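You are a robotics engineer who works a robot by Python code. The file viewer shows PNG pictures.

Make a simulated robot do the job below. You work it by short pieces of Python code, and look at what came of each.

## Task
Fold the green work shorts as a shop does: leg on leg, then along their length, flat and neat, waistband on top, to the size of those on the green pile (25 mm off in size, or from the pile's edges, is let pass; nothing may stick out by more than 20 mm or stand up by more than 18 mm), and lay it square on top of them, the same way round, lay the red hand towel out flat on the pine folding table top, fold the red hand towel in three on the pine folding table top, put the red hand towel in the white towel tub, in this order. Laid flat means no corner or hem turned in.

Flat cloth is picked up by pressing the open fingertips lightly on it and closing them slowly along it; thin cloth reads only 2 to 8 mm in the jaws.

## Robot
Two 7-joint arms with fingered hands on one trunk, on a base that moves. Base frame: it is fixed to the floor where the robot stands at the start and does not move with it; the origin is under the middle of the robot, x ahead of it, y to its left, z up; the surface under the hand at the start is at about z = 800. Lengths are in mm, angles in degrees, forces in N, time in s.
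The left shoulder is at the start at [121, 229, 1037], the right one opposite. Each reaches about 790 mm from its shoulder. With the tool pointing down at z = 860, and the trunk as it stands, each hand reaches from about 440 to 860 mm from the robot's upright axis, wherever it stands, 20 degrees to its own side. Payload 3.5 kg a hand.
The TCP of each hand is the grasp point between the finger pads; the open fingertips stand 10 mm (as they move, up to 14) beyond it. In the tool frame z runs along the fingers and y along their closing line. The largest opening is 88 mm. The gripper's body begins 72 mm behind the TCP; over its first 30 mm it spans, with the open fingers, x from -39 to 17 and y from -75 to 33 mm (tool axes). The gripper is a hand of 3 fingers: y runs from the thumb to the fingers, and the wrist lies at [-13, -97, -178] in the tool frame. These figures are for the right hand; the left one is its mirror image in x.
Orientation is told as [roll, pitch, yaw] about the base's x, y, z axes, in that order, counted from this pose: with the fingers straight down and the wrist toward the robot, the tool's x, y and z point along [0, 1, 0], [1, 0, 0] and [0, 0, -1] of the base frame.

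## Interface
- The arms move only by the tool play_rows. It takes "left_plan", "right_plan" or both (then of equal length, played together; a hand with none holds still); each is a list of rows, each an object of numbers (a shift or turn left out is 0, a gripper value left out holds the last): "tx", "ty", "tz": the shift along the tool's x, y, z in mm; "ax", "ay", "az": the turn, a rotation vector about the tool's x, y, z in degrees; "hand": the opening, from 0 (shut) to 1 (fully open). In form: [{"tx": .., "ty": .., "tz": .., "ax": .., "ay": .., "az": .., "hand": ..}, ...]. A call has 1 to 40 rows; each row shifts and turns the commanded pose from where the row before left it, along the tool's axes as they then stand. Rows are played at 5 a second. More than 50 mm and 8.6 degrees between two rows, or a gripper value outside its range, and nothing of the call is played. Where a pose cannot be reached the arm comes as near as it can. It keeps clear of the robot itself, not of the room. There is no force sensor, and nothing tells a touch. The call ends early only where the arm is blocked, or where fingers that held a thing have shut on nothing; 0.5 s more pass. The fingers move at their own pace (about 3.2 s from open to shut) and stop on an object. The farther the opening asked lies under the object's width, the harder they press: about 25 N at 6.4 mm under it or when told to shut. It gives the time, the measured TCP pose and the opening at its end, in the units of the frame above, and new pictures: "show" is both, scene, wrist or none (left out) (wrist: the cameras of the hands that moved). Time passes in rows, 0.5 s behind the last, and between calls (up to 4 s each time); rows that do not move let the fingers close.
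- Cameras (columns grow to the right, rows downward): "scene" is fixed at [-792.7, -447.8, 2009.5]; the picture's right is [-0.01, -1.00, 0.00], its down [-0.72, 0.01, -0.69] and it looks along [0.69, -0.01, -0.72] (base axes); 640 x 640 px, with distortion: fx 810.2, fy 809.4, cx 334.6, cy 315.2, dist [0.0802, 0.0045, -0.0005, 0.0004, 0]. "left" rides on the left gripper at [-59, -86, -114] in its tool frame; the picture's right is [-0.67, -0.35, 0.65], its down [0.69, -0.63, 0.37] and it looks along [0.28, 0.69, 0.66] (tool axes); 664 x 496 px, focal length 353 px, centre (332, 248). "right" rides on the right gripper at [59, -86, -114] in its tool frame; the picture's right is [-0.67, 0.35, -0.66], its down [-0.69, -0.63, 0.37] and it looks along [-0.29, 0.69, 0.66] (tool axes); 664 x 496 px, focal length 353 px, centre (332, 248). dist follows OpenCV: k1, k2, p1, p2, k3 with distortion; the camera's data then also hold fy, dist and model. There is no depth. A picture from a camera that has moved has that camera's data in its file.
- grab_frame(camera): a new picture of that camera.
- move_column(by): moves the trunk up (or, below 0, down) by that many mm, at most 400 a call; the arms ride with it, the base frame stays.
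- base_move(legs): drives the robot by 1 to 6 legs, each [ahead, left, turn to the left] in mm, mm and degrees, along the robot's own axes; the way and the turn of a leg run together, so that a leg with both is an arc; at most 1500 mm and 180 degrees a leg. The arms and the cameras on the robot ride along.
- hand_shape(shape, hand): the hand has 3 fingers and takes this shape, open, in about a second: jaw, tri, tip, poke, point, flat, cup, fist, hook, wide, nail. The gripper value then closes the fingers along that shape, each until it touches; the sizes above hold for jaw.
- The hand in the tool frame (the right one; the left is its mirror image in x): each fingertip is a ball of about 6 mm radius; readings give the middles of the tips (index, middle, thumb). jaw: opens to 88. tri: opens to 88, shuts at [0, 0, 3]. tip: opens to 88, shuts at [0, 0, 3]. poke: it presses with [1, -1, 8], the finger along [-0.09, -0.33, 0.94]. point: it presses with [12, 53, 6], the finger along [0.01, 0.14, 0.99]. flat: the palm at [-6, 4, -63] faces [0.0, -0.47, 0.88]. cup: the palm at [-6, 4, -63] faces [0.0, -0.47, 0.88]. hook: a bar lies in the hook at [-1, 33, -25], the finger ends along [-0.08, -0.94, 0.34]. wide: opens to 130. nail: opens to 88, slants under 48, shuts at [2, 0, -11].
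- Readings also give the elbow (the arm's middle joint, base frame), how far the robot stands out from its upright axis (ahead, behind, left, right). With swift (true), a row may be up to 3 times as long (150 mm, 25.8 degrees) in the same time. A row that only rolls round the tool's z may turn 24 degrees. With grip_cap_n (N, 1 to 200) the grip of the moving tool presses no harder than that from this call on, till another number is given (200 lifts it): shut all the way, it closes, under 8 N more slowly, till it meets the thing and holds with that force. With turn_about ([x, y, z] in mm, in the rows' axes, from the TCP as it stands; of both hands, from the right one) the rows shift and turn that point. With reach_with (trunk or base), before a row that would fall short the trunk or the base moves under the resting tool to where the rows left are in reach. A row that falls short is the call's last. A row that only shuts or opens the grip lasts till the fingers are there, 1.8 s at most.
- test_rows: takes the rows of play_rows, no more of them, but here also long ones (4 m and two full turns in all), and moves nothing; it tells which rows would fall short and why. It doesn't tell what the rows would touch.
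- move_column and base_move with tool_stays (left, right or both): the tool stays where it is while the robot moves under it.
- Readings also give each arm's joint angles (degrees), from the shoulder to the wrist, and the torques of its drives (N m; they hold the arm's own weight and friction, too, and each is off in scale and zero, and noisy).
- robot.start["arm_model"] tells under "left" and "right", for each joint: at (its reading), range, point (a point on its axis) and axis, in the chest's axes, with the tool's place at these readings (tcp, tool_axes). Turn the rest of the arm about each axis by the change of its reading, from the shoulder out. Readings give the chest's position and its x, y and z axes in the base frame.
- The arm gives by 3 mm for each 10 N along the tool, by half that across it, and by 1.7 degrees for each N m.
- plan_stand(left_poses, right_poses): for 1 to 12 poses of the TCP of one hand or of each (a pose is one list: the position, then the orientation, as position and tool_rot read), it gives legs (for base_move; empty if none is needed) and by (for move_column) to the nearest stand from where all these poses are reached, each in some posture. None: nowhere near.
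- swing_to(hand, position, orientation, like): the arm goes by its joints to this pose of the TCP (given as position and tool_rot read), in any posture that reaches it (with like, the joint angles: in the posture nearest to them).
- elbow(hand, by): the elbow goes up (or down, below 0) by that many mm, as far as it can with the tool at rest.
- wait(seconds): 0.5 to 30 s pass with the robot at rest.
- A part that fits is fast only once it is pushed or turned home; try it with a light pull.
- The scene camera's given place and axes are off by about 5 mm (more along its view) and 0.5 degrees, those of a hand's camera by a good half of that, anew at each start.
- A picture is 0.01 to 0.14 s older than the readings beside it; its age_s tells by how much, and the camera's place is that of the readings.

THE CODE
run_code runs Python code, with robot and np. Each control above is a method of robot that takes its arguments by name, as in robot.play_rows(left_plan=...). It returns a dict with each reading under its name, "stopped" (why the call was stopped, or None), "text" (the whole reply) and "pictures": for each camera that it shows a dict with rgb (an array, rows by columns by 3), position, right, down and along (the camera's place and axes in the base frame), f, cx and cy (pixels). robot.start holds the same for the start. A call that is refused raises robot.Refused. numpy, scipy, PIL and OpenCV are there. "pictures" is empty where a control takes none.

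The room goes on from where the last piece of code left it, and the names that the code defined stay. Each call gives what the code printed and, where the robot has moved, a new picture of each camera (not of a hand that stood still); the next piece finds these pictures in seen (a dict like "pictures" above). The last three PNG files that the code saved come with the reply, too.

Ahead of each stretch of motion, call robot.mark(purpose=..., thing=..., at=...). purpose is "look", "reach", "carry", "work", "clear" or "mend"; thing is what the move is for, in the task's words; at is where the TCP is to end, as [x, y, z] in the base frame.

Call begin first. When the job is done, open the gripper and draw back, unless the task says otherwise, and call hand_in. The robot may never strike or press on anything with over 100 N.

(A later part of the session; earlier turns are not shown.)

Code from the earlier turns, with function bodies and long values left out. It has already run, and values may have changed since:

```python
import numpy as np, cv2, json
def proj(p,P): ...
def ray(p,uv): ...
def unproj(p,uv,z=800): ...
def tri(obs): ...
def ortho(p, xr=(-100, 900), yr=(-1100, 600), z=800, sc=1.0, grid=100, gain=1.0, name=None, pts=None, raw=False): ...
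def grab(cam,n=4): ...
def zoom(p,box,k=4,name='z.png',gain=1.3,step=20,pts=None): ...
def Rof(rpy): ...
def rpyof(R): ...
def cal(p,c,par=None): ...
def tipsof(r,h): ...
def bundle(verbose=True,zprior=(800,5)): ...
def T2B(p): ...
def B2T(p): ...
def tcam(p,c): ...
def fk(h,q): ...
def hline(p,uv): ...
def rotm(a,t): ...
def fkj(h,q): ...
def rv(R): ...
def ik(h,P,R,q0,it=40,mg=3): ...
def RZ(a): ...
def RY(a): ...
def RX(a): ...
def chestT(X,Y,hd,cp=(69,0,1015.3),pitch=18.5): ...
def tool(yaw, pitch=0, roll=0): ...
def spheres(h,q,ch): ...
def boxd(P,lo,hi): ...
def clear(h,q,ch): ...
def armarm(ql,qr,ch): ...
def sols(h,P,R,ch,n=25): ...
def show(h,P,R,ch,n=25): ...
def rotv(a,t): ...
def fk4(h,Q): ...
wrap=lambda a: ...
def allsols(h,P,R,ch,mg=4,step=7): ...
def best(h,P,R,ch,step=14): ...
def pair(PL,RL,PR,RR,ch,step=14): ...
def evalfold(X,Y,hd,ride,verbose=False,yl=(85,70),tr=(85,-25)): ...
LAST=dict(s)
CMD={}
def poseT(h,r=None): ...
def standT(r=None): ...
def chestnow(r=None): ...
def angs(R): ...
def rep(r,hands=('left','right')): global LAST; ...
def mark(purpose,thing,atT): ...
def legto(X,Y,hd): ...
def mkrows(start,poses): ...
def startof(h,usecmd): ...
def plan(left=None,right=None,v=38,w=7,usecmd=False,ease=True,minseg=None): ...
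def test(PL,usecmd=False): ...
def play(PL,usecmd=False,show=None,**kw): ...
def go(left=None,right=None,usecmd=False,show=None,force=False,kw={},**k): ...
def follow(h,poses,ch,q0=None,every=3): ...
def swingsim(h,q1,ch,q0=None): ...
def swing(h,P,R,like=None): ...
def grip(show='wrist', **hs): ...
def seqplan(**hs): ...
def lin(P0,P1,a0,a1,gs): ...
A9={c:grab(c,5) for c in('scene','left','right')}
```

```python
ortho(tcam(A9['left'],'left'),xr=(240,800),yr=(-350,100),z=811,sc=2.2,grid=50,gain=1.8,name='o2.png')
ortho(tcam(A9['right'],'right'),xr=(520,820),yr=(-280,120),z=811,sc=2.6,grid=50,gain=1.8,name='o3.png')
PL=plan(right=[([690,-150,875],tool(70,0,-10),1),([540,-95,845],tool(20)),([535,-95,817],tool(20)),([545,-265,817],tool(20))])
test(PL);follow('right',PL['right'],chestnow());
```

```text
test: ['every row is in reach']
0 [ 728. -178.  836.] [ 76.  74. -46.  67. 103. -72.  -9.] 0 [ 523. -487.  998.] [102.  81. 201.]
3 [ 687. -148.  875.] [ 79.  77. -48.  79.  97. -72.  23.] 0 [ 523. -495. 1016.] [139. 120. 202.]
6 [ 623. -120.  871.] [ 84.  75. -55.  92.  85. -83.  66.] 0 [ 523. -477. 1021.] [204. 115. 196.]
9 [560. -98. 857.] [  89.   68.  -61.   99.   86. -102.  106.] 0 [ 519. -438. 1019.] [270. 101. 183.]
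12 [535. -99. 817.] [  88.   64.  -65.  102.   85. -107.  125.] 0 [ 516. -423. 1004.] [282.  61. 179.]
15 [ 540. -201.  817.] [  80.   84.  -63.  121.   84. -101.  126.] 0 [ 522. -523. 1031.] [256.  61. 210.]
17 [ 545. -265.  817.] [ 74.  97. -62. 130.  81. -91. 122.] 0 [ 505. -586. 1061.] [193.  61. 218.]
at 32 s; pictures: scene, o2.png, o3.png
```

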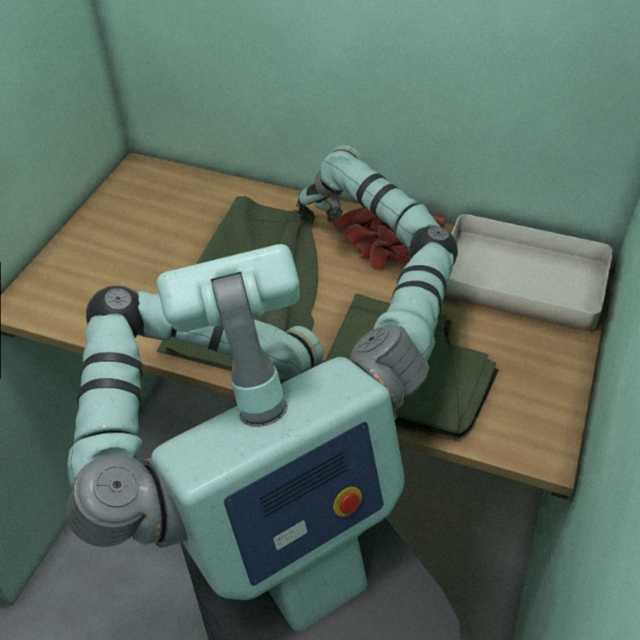

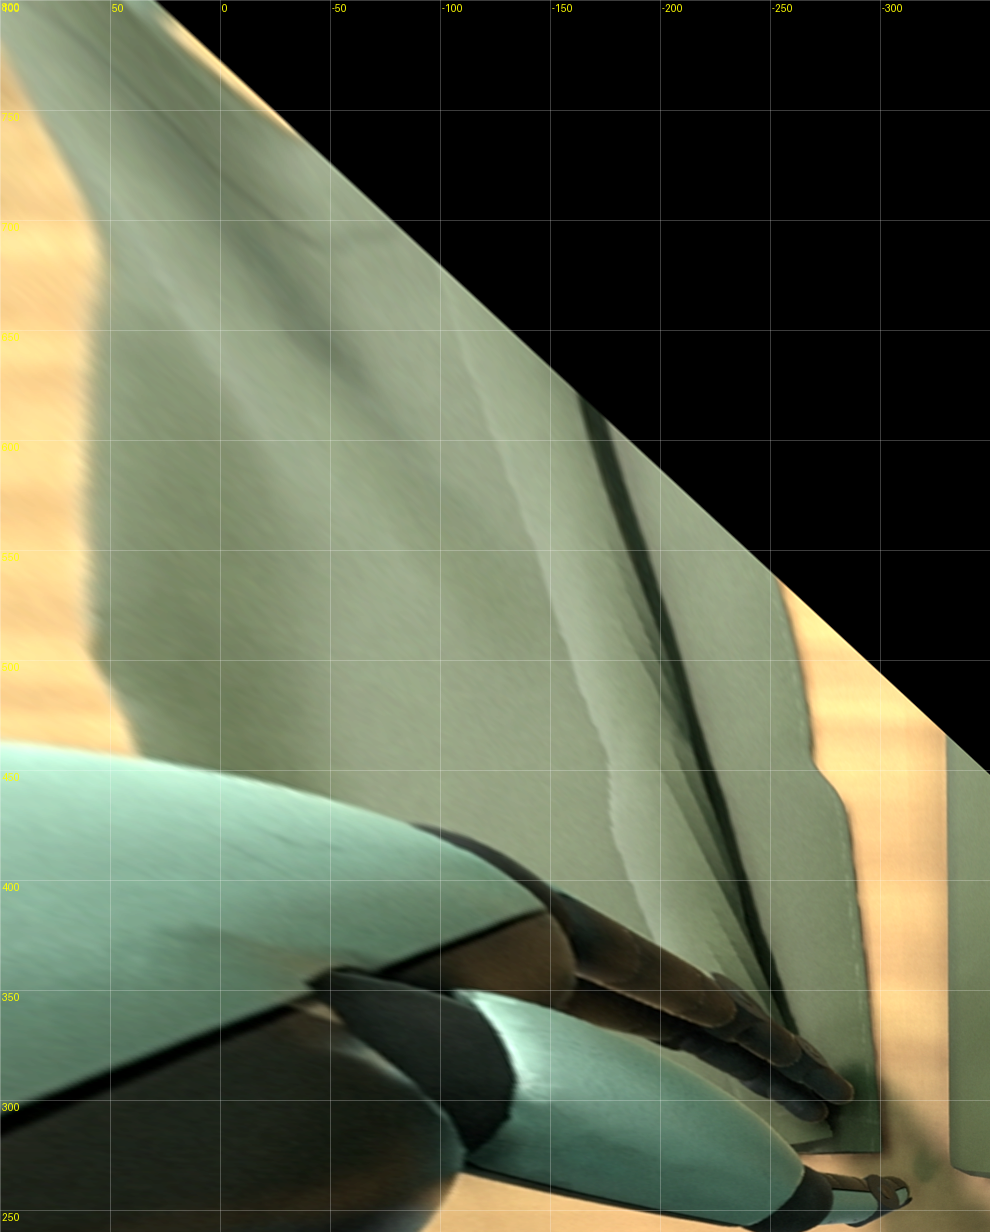

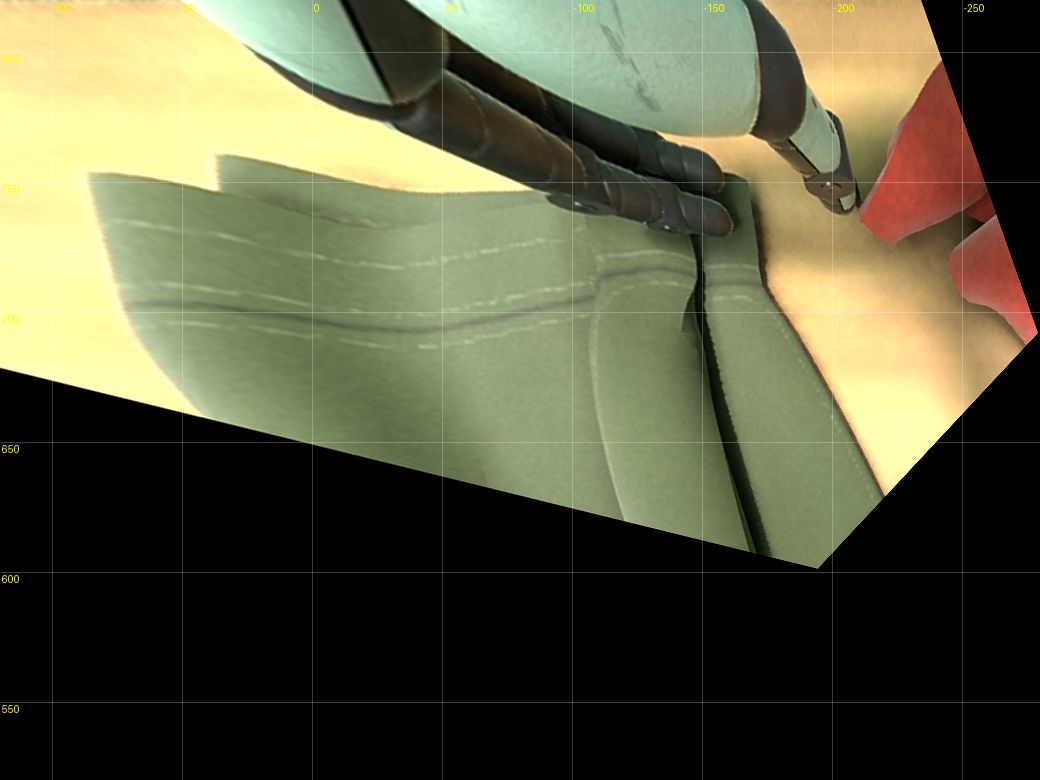

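```python
mark('mend','green work shorts',[535,-100,817])
r=go(right=[([700,-160,872],tool(72,-3,-10),1),([545,-98,848],tool(22))],v=35,show='both')
```

```text
test: ['every row is in reach']
t 35.7 stopped: None stand [ -40.9 -454.6   52.8] chest z 1015.6 out [700.0, 240.0, 310.0, 500.0]
  right [545.  -96.3 847.4] ypr [22.   0.1  0.1] w 81.4 elb [ 515. -428. 1022.] q [91, 66, -64, 101, 88, -107, 120] tipz [3.3, 3.4, 1.1]
  >> ["right joints allow a turn about the tool's z of: [80.0, -160.0]"]
   err right [ 0.   1.7 -0.6]
at 36 s; pictures: scene, right
```

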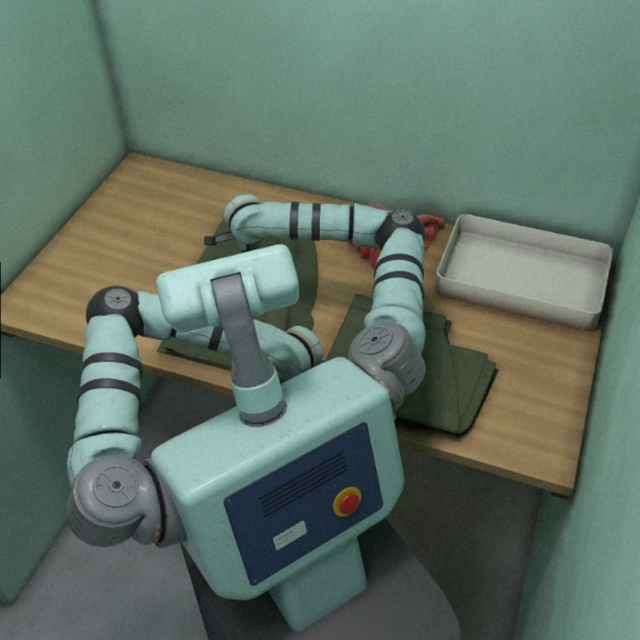

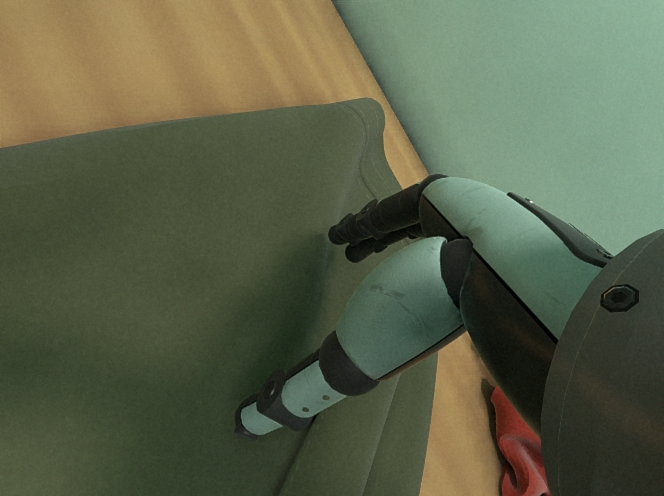

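```python
A10={c:grab(c,6) for c in('left','right')}
zoom(A10['right'],(220,330,460,496),5,'z1.png',2.6,step=0)
zoom(A10['left'],(140,0,420,360),4,'z2.png',2.0,step=0)
zoom(A10['right'],(240,70,440,260),5,'z3.png',2.2,step=0)
```

```text
at 44 s; pictures: z1.png, z2.png, z3.png
```

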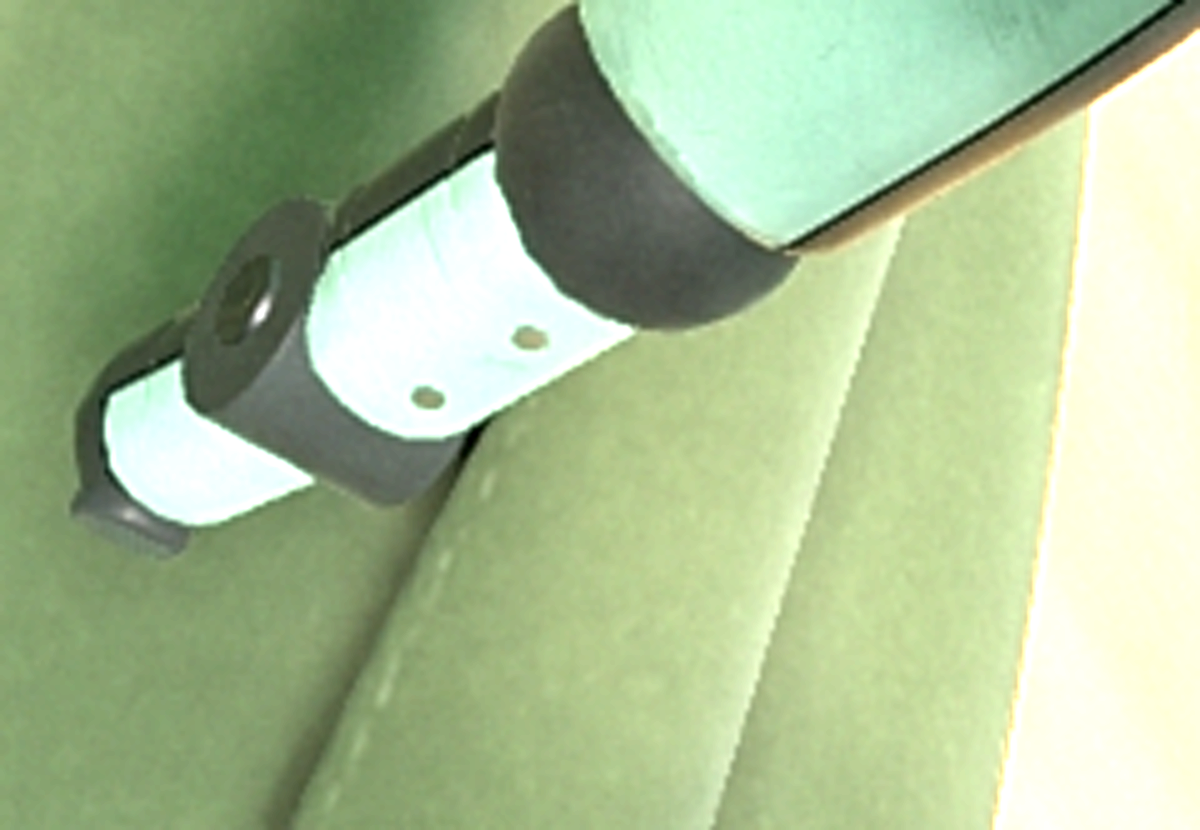

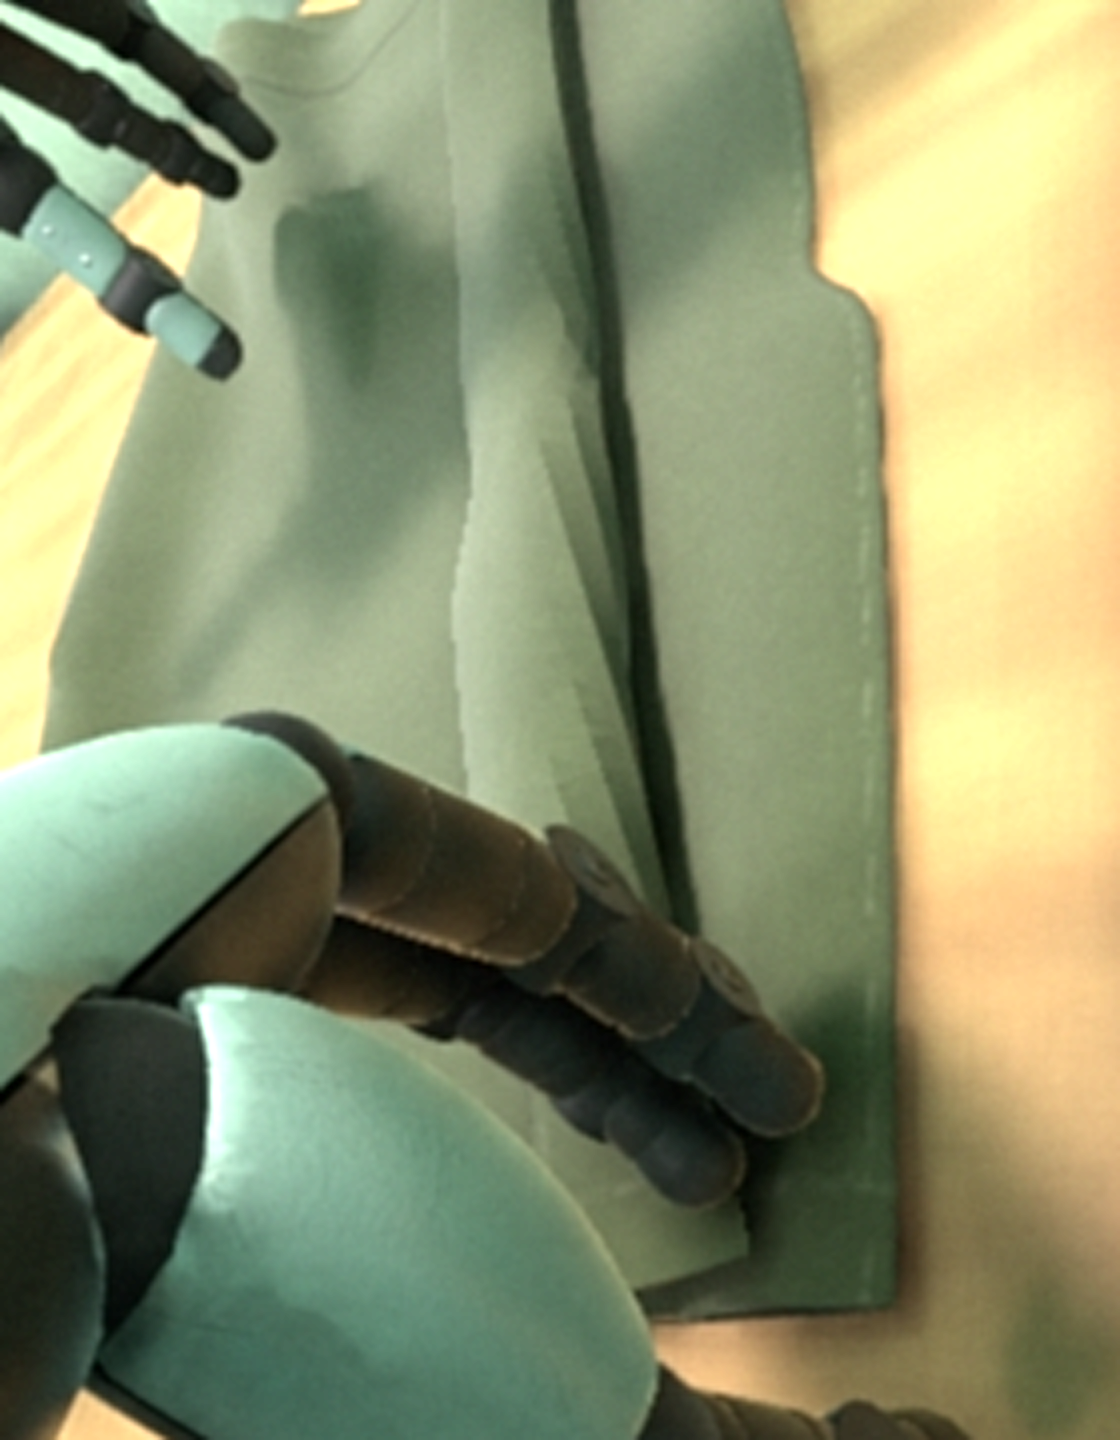

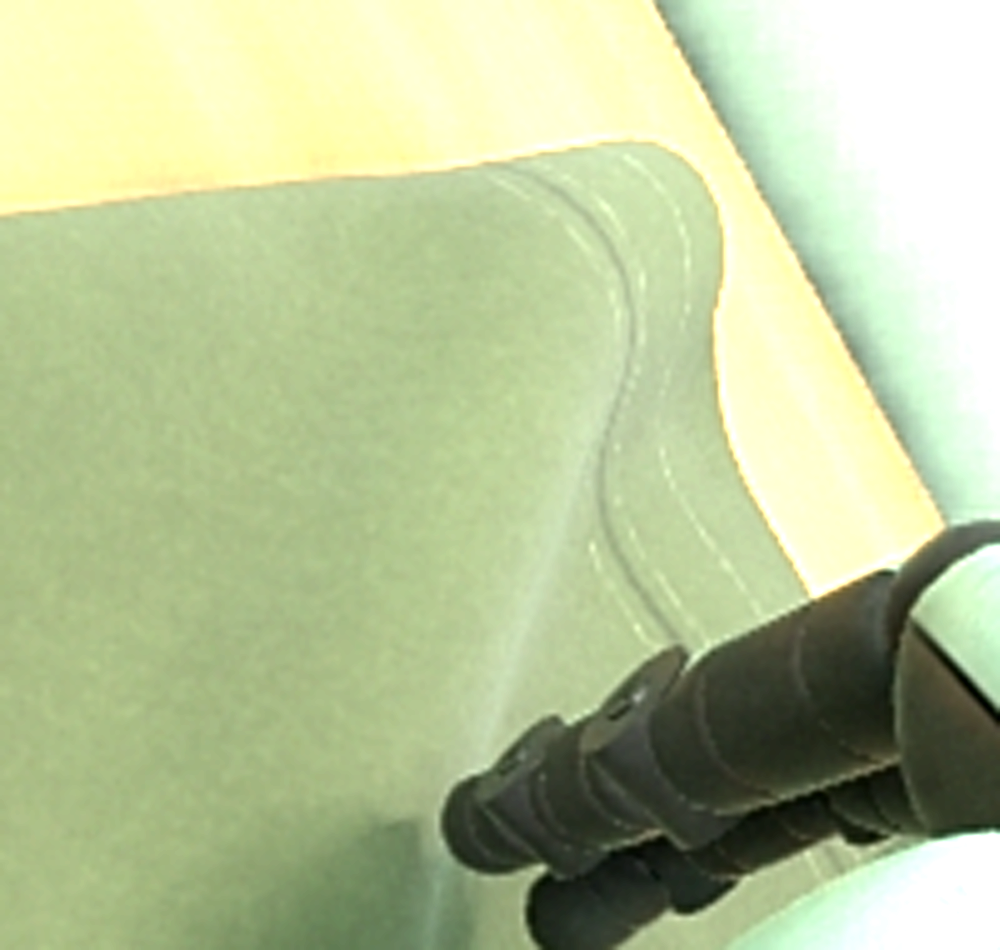

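```python
mark('mend','green work shorts',[556,-262,817])
r=go(right=[([540,-106,822],tool(20,1)),([540,-122,816],tool(20,1)),([556,-262,816.5],tool(20,1))],v=11,show='both')
A11={c:grab(c,4) for c in('left',)}
zoom(A11['left'],(140,0,420,360),4,'z2.png',2.0,step=0)
```

```text
test: ['every row is in reach']
t 49.4 stopped: None stand [ -40.9 -454.6   52.8] chest z 1015.6 out [570.0, 240.0, 310.0, 590.0]
  right [ 555.6 -262.3  816.9] ypr [19.8  1.2  0.2] w 81.4 elb [ 503. -587. 1062.] q [74, 97, -62, 129, 80, -90, 121] tipz [3.3, 3.4, 1.1]
  >> ["right joints allow a turn about the tool's z of: [40.0, -50.0]"]
   err right [-0.4 -0.3  0.4]
at 52 s; pictures: scene, right, z2.png
```

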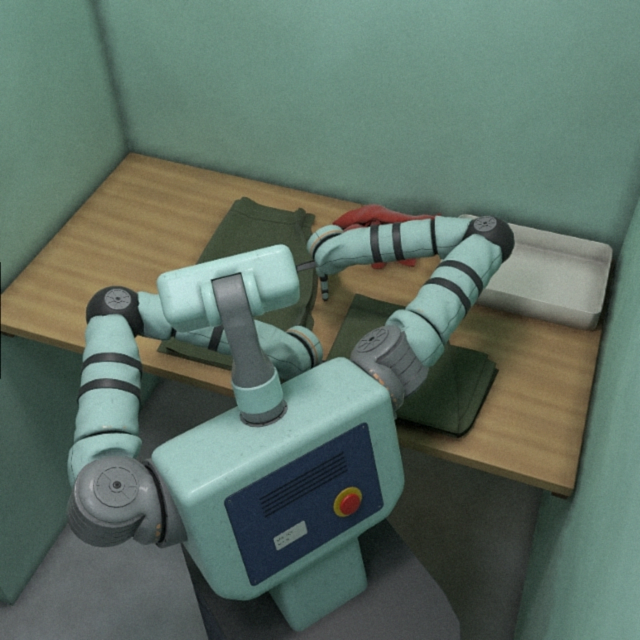

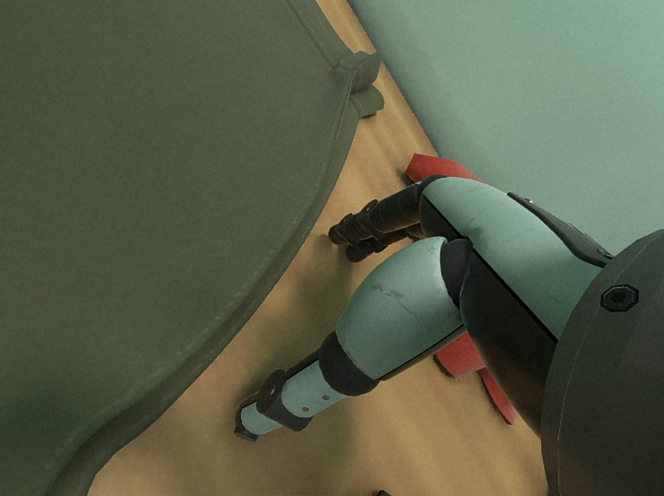

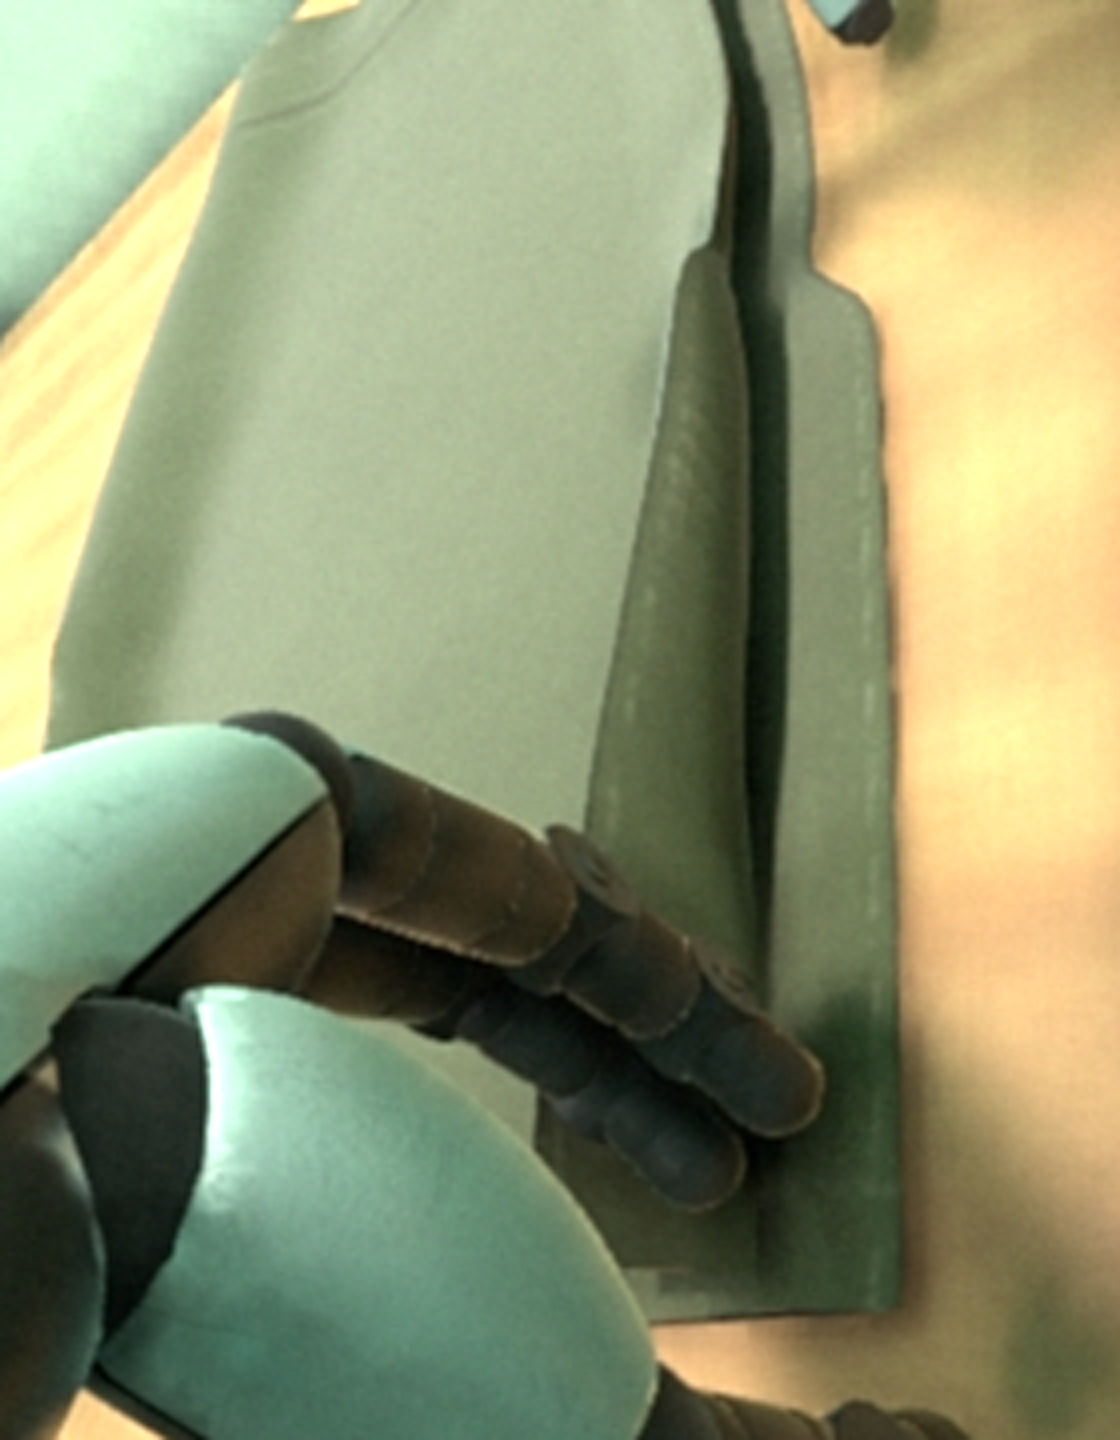

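```python
mark('mend','green work shorts',[332,-195,817])
r=go(left=[([290,-285,868],tool(30),.8),([330,-192,845],tool(12,1))],right=[([560,-268,850],tool(22,0)),([590,-250,885],tool(30,0))],v=30,show='both')
A12={c:grab(c,4) for c in('left',)}
ortho(tcam(A12['left'],'left'),xr=(240,560),yr=(-350,60),z=810,sc=2.6,grid=50,gain=1.9,name='o2.png')
```

```text
test: ['every row is in reach']
t 55.4 stopped: None stand [ -40.9 -454.6   52.8] chest z 1015.4 out [600.0, 240.0, 300.0, 590.0]
  left [ 330.7 -192.7  844.7] ypr [11.9  0.6 -0. ] w 72.0 elb [  46.   19. 1013.] q [106, 24, -72, 111, 82, -94, 100] tipz [4.2, 2.3, 3.0]
  right [ 589.7 -250.   885.6] ypr [30.  -0.4 -0.1] w 81.4 elb [ 495. -598. 1083.] q [79, 101, -56, 119, 92, -84, 94] tipz [3.3, 3.4, 1.1]
  >> ["left joints allow a turn about the tool's z of: [140.0, -60.0]", "right joints allow a turn about the tool's z of: [50.0, -120.0]"]
   err left [ 0.7 -0.7 -0.3]
   err right [-0.3  0.   0.6]
at 58 s; pictures: scene, right, left, o2.png
```

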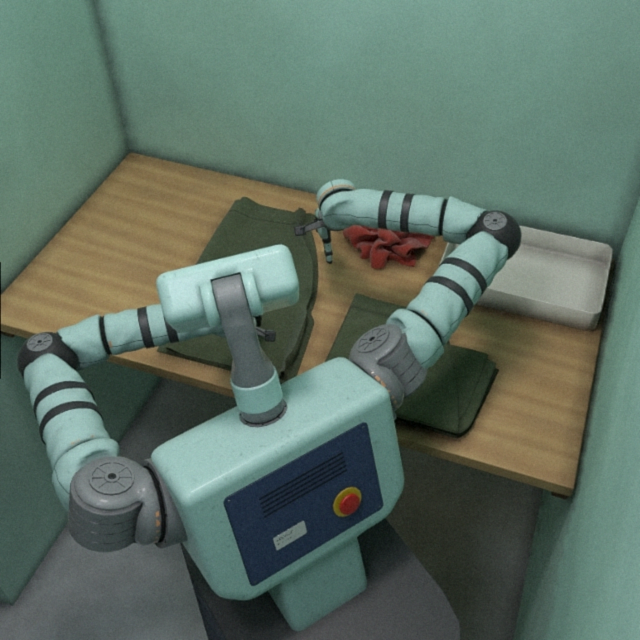

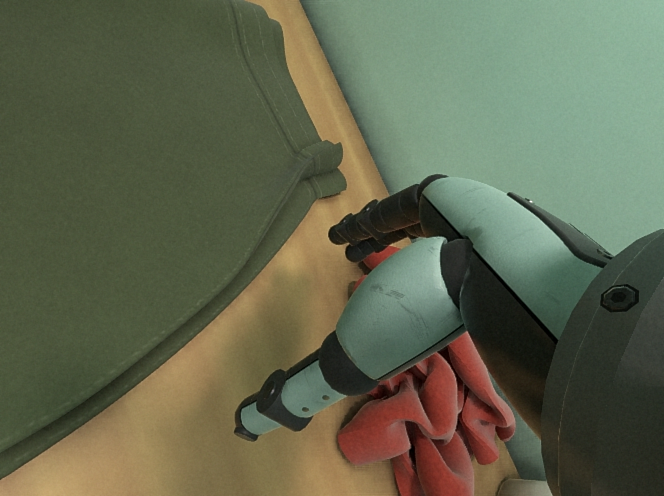

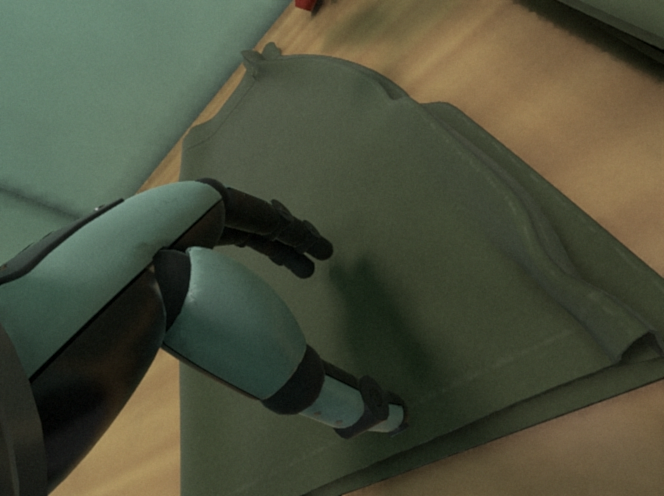

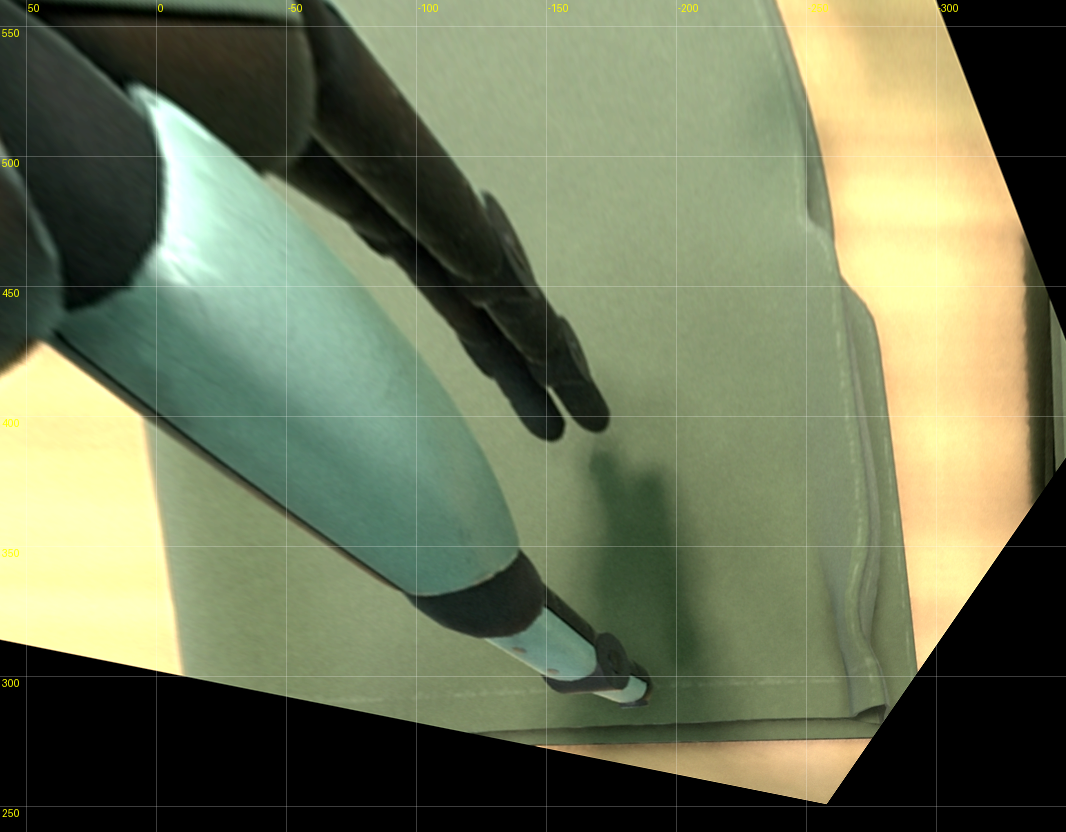

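```python
A12={c:grab(c,6) for c in('left','right','scene')}
zoom(A12['left'],(464,180,664,400),5,'z1.png',2.6,step=20)
zoom(A12['right'],(240,100,380,260),7,'z2.png',2.4,step=20)
zoom(A12['scene'],(220,180,340,250),10,'z3.png',2.2,step=10)
```

```text
at 70 s; pictures: z1.png, z2.png, z3.png
```

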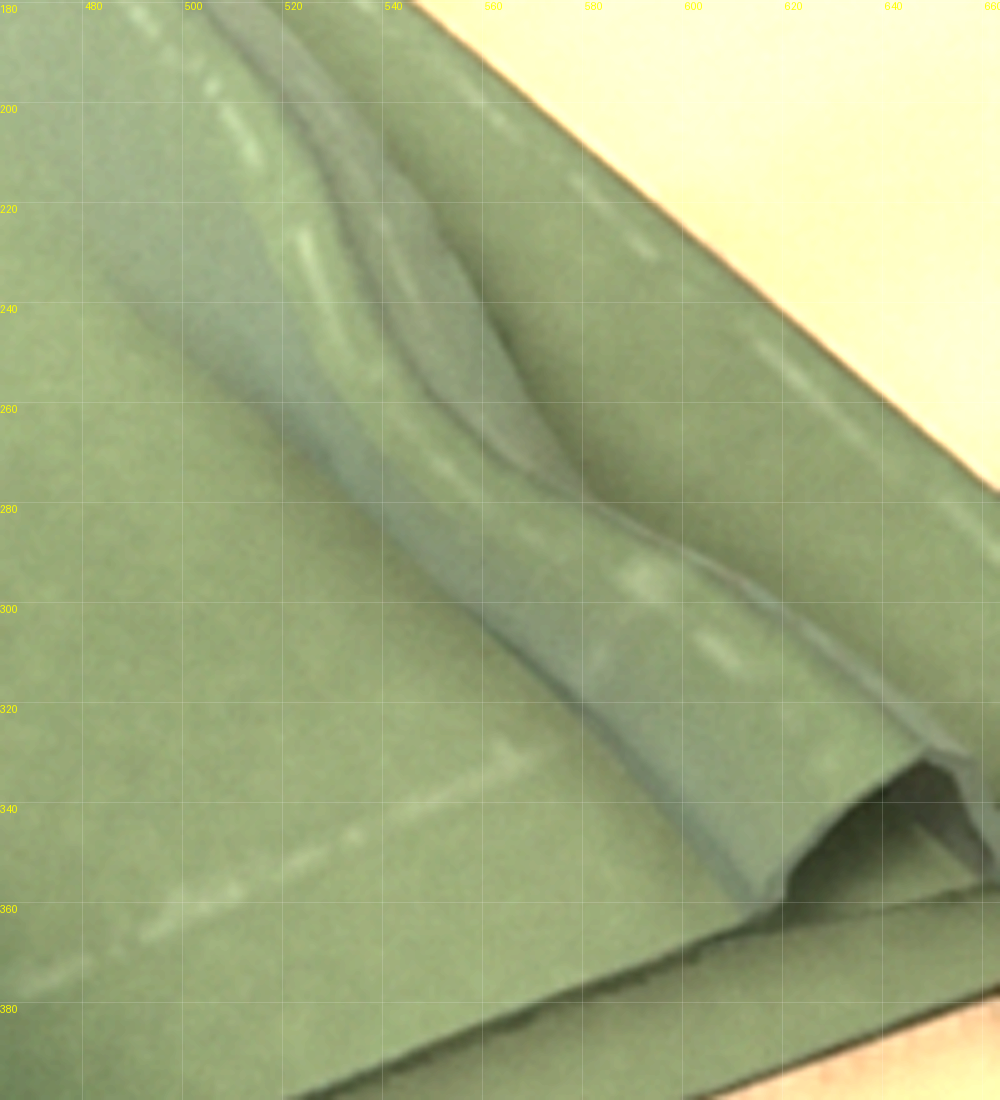

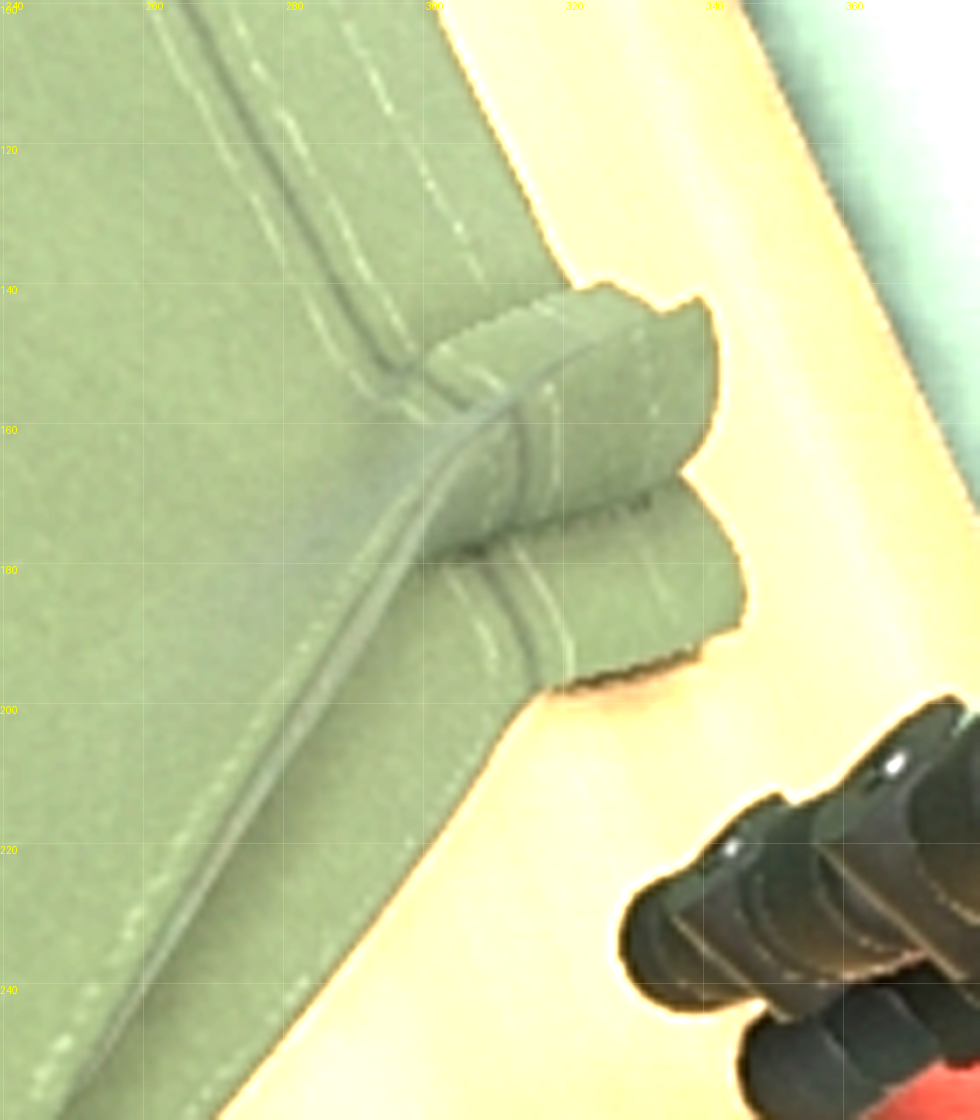

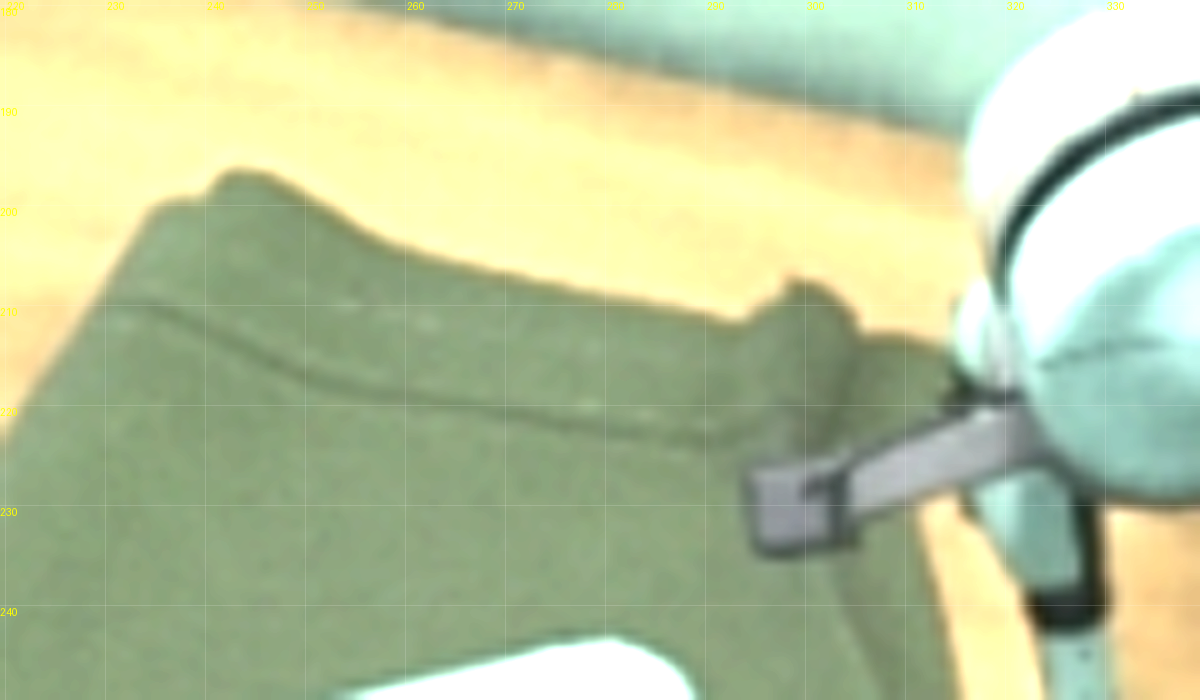

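```python
mark('mend','green work shorts',[326,-300,817])
r=go(right=[([690,-130,862],tool(42),.25),([732,-88,835],tool(45))],left=[([330,-196,840],tool(10,0.5),.8),([330,-205,830],tool(6,0.3))],v=35)
r=go(right=[([733,-98,817],tool(45,1)),([733,-178,816.5],tool(45,1)),([728,-186,850],tool(45,0))],
     left=[([329,-222,816.5],tool(5,0.3)),([327,-302,816.3],tool(5,0.3)),([327,-306,852],tool(5,0))],v=10,show='both')
```

```text
test: ['every row is in reach']
t 72.8 stopped: None stand [ -40.9 -454.6   52.8] chest z 1014.3 out [810.0, 240.0, 300.0, 480.0]
  left [ 329.6 -204.8  829.8] ypr [6.  0.5 0.1] w 72.0 elb [ 47.  18. 998.] q [103, 23, -72, 112, 79, -91, 94] tipz [4.2, 2.3, 3.0]
  right [733.7 -87.8 835.4] ypr [44.6  0.2 -0.2] w 22.0 elb [ 509. -407. 1002.] q [88, 61, -56, 52, 89, -69, 39] tipz [3.1, 3.1, 1.4]
  >> ["left joints allow a turn about the tool's z of: [140.0, -60.0]", "right joints allow a turn about the tool's z of: [60.0, -30.0]"]
   err left [-0.4  0.2 -0.2]
   err right [1.7 0.2 0.4]
test: ['every row is in reach']
t 76.4 stopped: None stand [ -40.9 -454.6   52.8] chest z 1013.9 out [730.0, 240.0, 310.0, 550.0]
  left [ 326.8 -306.   852.5] ypr [ 4.7 -0.2  0. ] w 72.0 elb [ 102.  -45. 1025.] q [112, 9, -72, 109, 85, -99, 108] tipz [4.2, 2.3, 3.0]
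  right [ 728.3 -186.5  849.6] ypr [45.2  0.1 -0.1] w 22.0 elb [ 521. -516. 1024.] q [79, 81, -55, 76, 95, -67, 43] tipz [3.1, 3.1, 2.9]
  >> ["left joints allow a turn about the tool's z of: [120.0, -20.0]", "right joints allow a turn about the tool's z of: [100.0, -60.0]"]
   err left [-0.2  0.   0.5]
   err right [ 0.3 -0.5 -0.4]
at 76 s; pictures: scene, right, left
```

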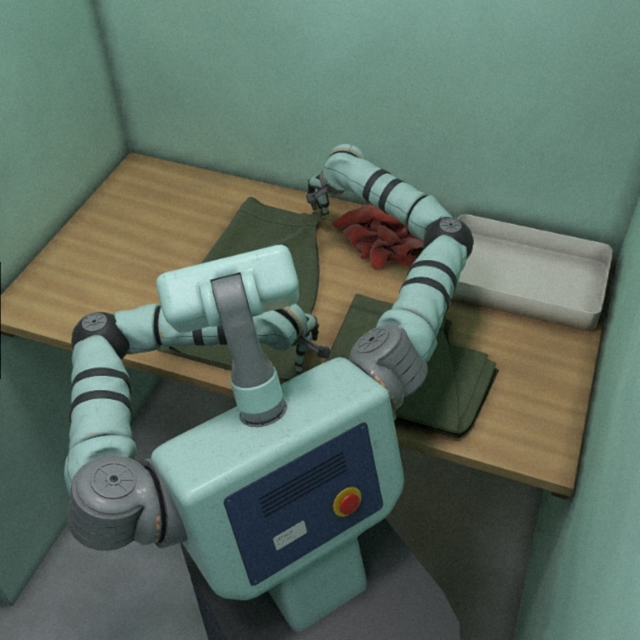

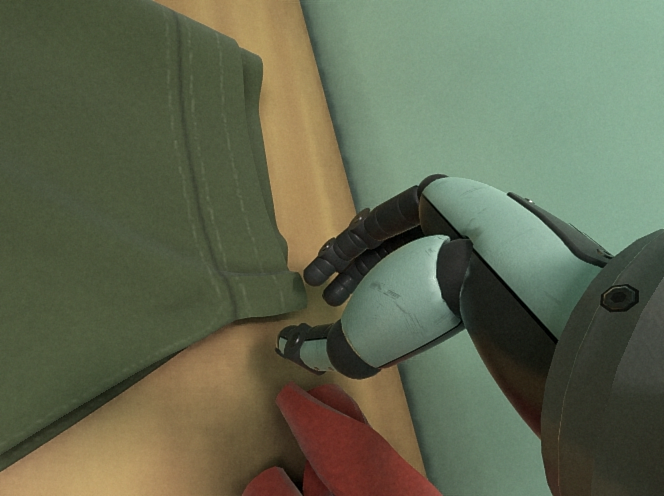

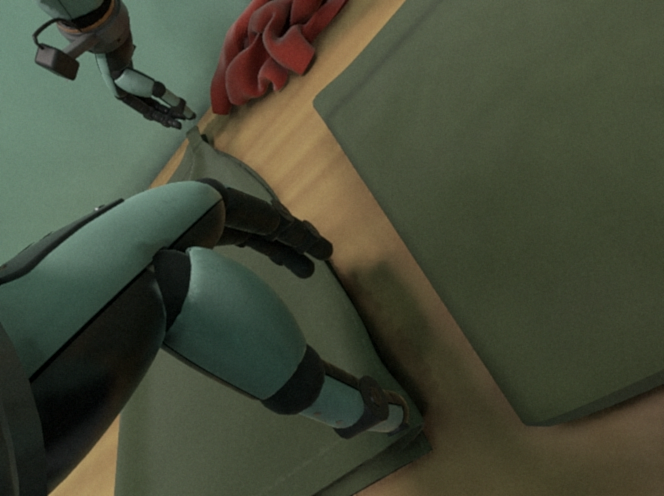

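```python
def dense(W,v=45):
    out=[]
    for (P0,a0),(P1,a1) in zip(W[:-1],W[1:]):
        P0,P1,a0,a1=map(lambda x:np.array(x,float),(P0,P1,a0,a1));n=int(max(np.linalg.norm(P1-P0)/v,np.abs(a1-a0).max()/10,1))
        out+=[(P0+(P1-P0)*(i+1)/n,tool(*(a0+(a1-a0)*(i+1)/n)),None) for i in range(n)]
    return out
def track(h,poses,ch,q):
    c,Rc=ch;Q=[];E=0
    for P,R,g in poses:
        q,e=ik(h,Rc.T@(P-c),Rc.T@R,q);Q.append(q);E=max(E,e)
        if e>5: break
    return np.array(Q),E
def path2(y0,y1): return [([480,y0,812],(0,0,0)),([490,y0,960],(0,15,0)),([510,y0,1110],(0,35,0)),([565,y1,1120],(0,40,0)),([490,y1,1030],(0,45,0)),([285,y1,845],(0,50,0)),([235,y1,860],(0,50,0))]
def evalstand(st,sw):
    ch=chestT(*st);res=[]
    for h,W in(('left',path2(-15,-365)),('right',path2(-240,-590))):
        S=[q for q in allsols(h,W[0][0],tool(0),ch,step=10) if q[5]<0]
        if not S: return None
        q=min(S,key=lambda q:abs(q[2]-sw[h=='right']));Q,E=track(h,dense(W),ch,q)
        if E>5: return None
        C=np.array([clear(h,q,ch) for q in Q]);res.append((h[0],C.min(0).round().tolist(),Q[:,3].min().round(),Q[:,3].max().round()))
    return res
for hd in(0,-12,-24):
    for X in(-230,-190,-150):
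        for Y in(-200,-250,-300):
            for sw in((-60,-60),(-60,-20)):
                r_=evalstand((X,Y,hd),sw)
                if r_: print(hd,X,Y,sw,[(a,b,int(c),int(d)) for a,b,c,d in r_])
sT=tcam(A12['scene'],'scene')
for uv in[(639,639),(639,500),(639,350)]:
    d=ray(sT,uv);print(sT['position']+d*(-834-sT['position'][1])/d[1])
```

```text
-12 -230 -200 (-60, -60) [('l', [108.0, 12.0, 64.0], 30, 109), ('r', [33.0, 47.0, 71.0], 38, 135)]
-12 -230 -200 (-60, -20) [('l', [108.0, 12.0, 64.0], 30, 109), ('r', [130.0, 47.0, 57.0], 37, 135)]
-12 -190 -200 (-60, -60) [('l', [90.0, -14.0, 36.0], 52, 112), ('r', [28.0, 47.0, 80.0], 60, 140)]
-12 -190 -200 (-60, -20) [('l', [90.0, -14.0, 36.0], 52, 112), ('r', [137.0, 47.0, 63.0], 59, 141)]
-24 -190 -200 (-60, -60) [('l', [103.0, -49.0, 51.0], 75, 121), ('r', [36.0, 47.0, 40.0], 28, 135)]
-24 -190 -200 (-60, -20) [('l', [103.0, -49.0, 51.0], 75, 121), ('r', [53.0, 47.0, 41.0], 28, 135)]
-24 -150 -200 (-60, -60) [('l', [97.0, -55.0, 17.0], 84, 129), ('r', [35.0, 47.0, 55.0], 55, 141)]
-24 -150 -200 (-60, -20) [('l', [97.0, -55.0, 17.0], 84, 129), ('r', [162.0, 47.0, 36.0], 54, 140)]
[-253.87735617 -834.         1340.35086632]
[ -86.49625825 -834.         1285.95845821]
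[ 219.77863196 -834.         1178.43477256]
at 76 s; pictures: none, as the robot has not moved
```

```python
mark('reach','green work shorts',[480,-130,815])
r=go(left=[([375,-180,885],tool(5),.68),([470,-25,878],tool(3))],right=[([650,-210,885],tool(30),.68),([480,-238,878],tool(3))],v=40)
r=rep(robot.base_move(legs=[legto(-222,-200,-10)],tool_stays='both'));CMD.clear()
```

```text
test: ['every row is in reach']
t 78.9 stopped: None stand [ -40.9 -454.6   52.8] chest z 1015.1 out [700.0, 240.0, 300.0, 550.0]
  left [469.8 -24.3 878.3] ypr [ 3.2 -0.  -0.1] w 59.8 elb [  86.  -22. 1008.] q [106, 12, -55, 51, 90, -77, 31] tipz [2.7, 2.5, 3.1]
  right [ 480.5 -238.1  879.2] ypr [ 3.2 -0.1  0.2] w 61.2 elb [ 514. -514. 1080.] q [99, 86, -71, 134, 115, -130, 165] tipz [4.5, 3.3, 3.6]
  >> ["left joints allow a turn about the tool's z of: [20.0, -60.0]", "right joints allow a turn about the tool's z of: [0.0, -160.0]"]
   err left [-0.2  0.7  0.3]
   err right [ 0.5 -0.1  1.2]
t 88.3 stopped: None stand [-222.  -198.9  -11.3] chest z 1015.4 out [760.0, 260.0, 530.0, 300.0]
  left [478.3 -41.8 878.2] ypr [ 1.5  0.3 -0.3] w 59.8 elb [ 192.  187. 1020.] q [85, 73, -53, 98, 87, -92, 87] tipz [2.7, 2.5, 3.1]
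  right [ 483.  -255.   878.9] ypr [ 1.5 -0.3  0.2] w 61.2 elb [ 161. -449. 1015.] q [107, 15, -58, 51, 78, -87, 70] tipz [4.5, 3.3, 3.6]
at 88 s; pictures: scene, right, left
```

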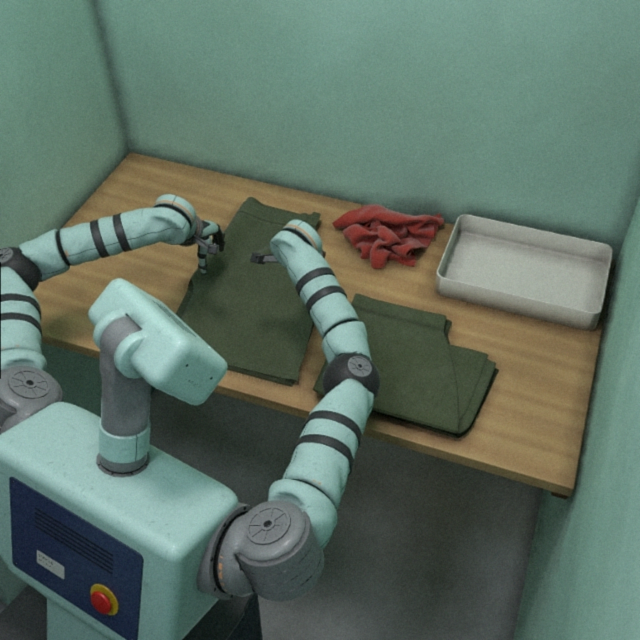

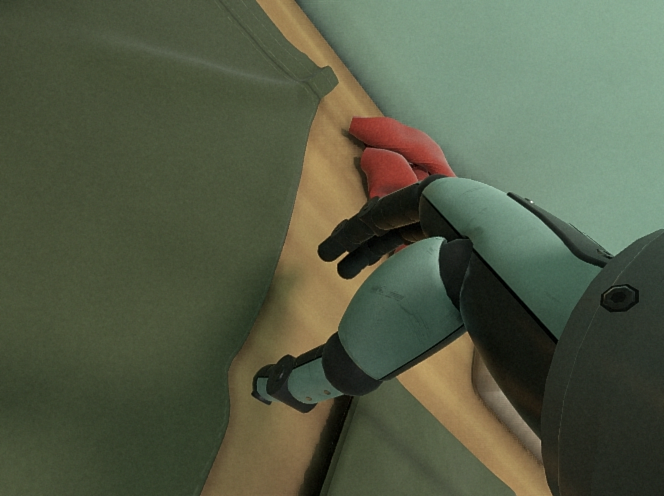

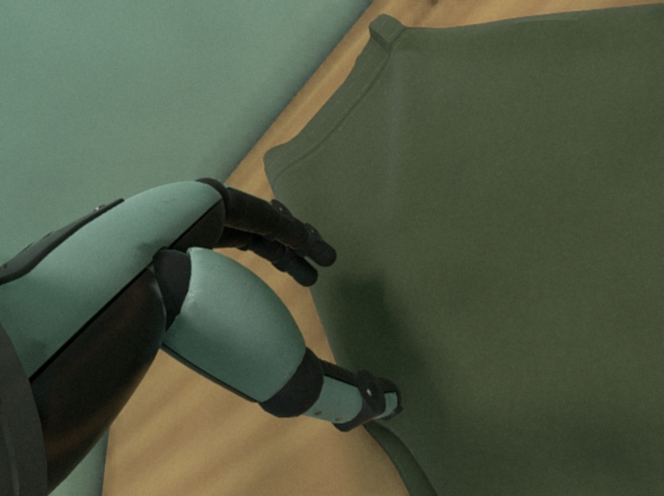

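```python
A13={c:grab(c,6) for c in('left','right','scene')}
ortho(tcam(A13['scene'],'scene'),xr=(220,820),yr=(-360,120),z=806,sc=2.2,grid=50,gain=1.8,name='o1.png')
ortho(tcam(A13['left'],'left'),xr=(380,820),yr=(-300,120),z=806,sc=2.2,grid=50,gain=1.8,name='o2.png')
ortho(tcam(A13['right'],'right'),xr=(380,820),yr=(-420,40),z=806,sc=2.2,grid=50,gain=1.8,name='o3.png')
for h in('left','right'): print(proj(cal(A13['scene'],'scene'),tipsof(LAST,h)).round(1))
```

```text
[[220.8 247.9]
 [215.  246.7]
 [204.1 270.9]]
[[313.1 270. ]
 [319.5 270.8]
 [303.6 294.2]]
at 88 s; pictures: o1.png, o2.png, o3.png
```

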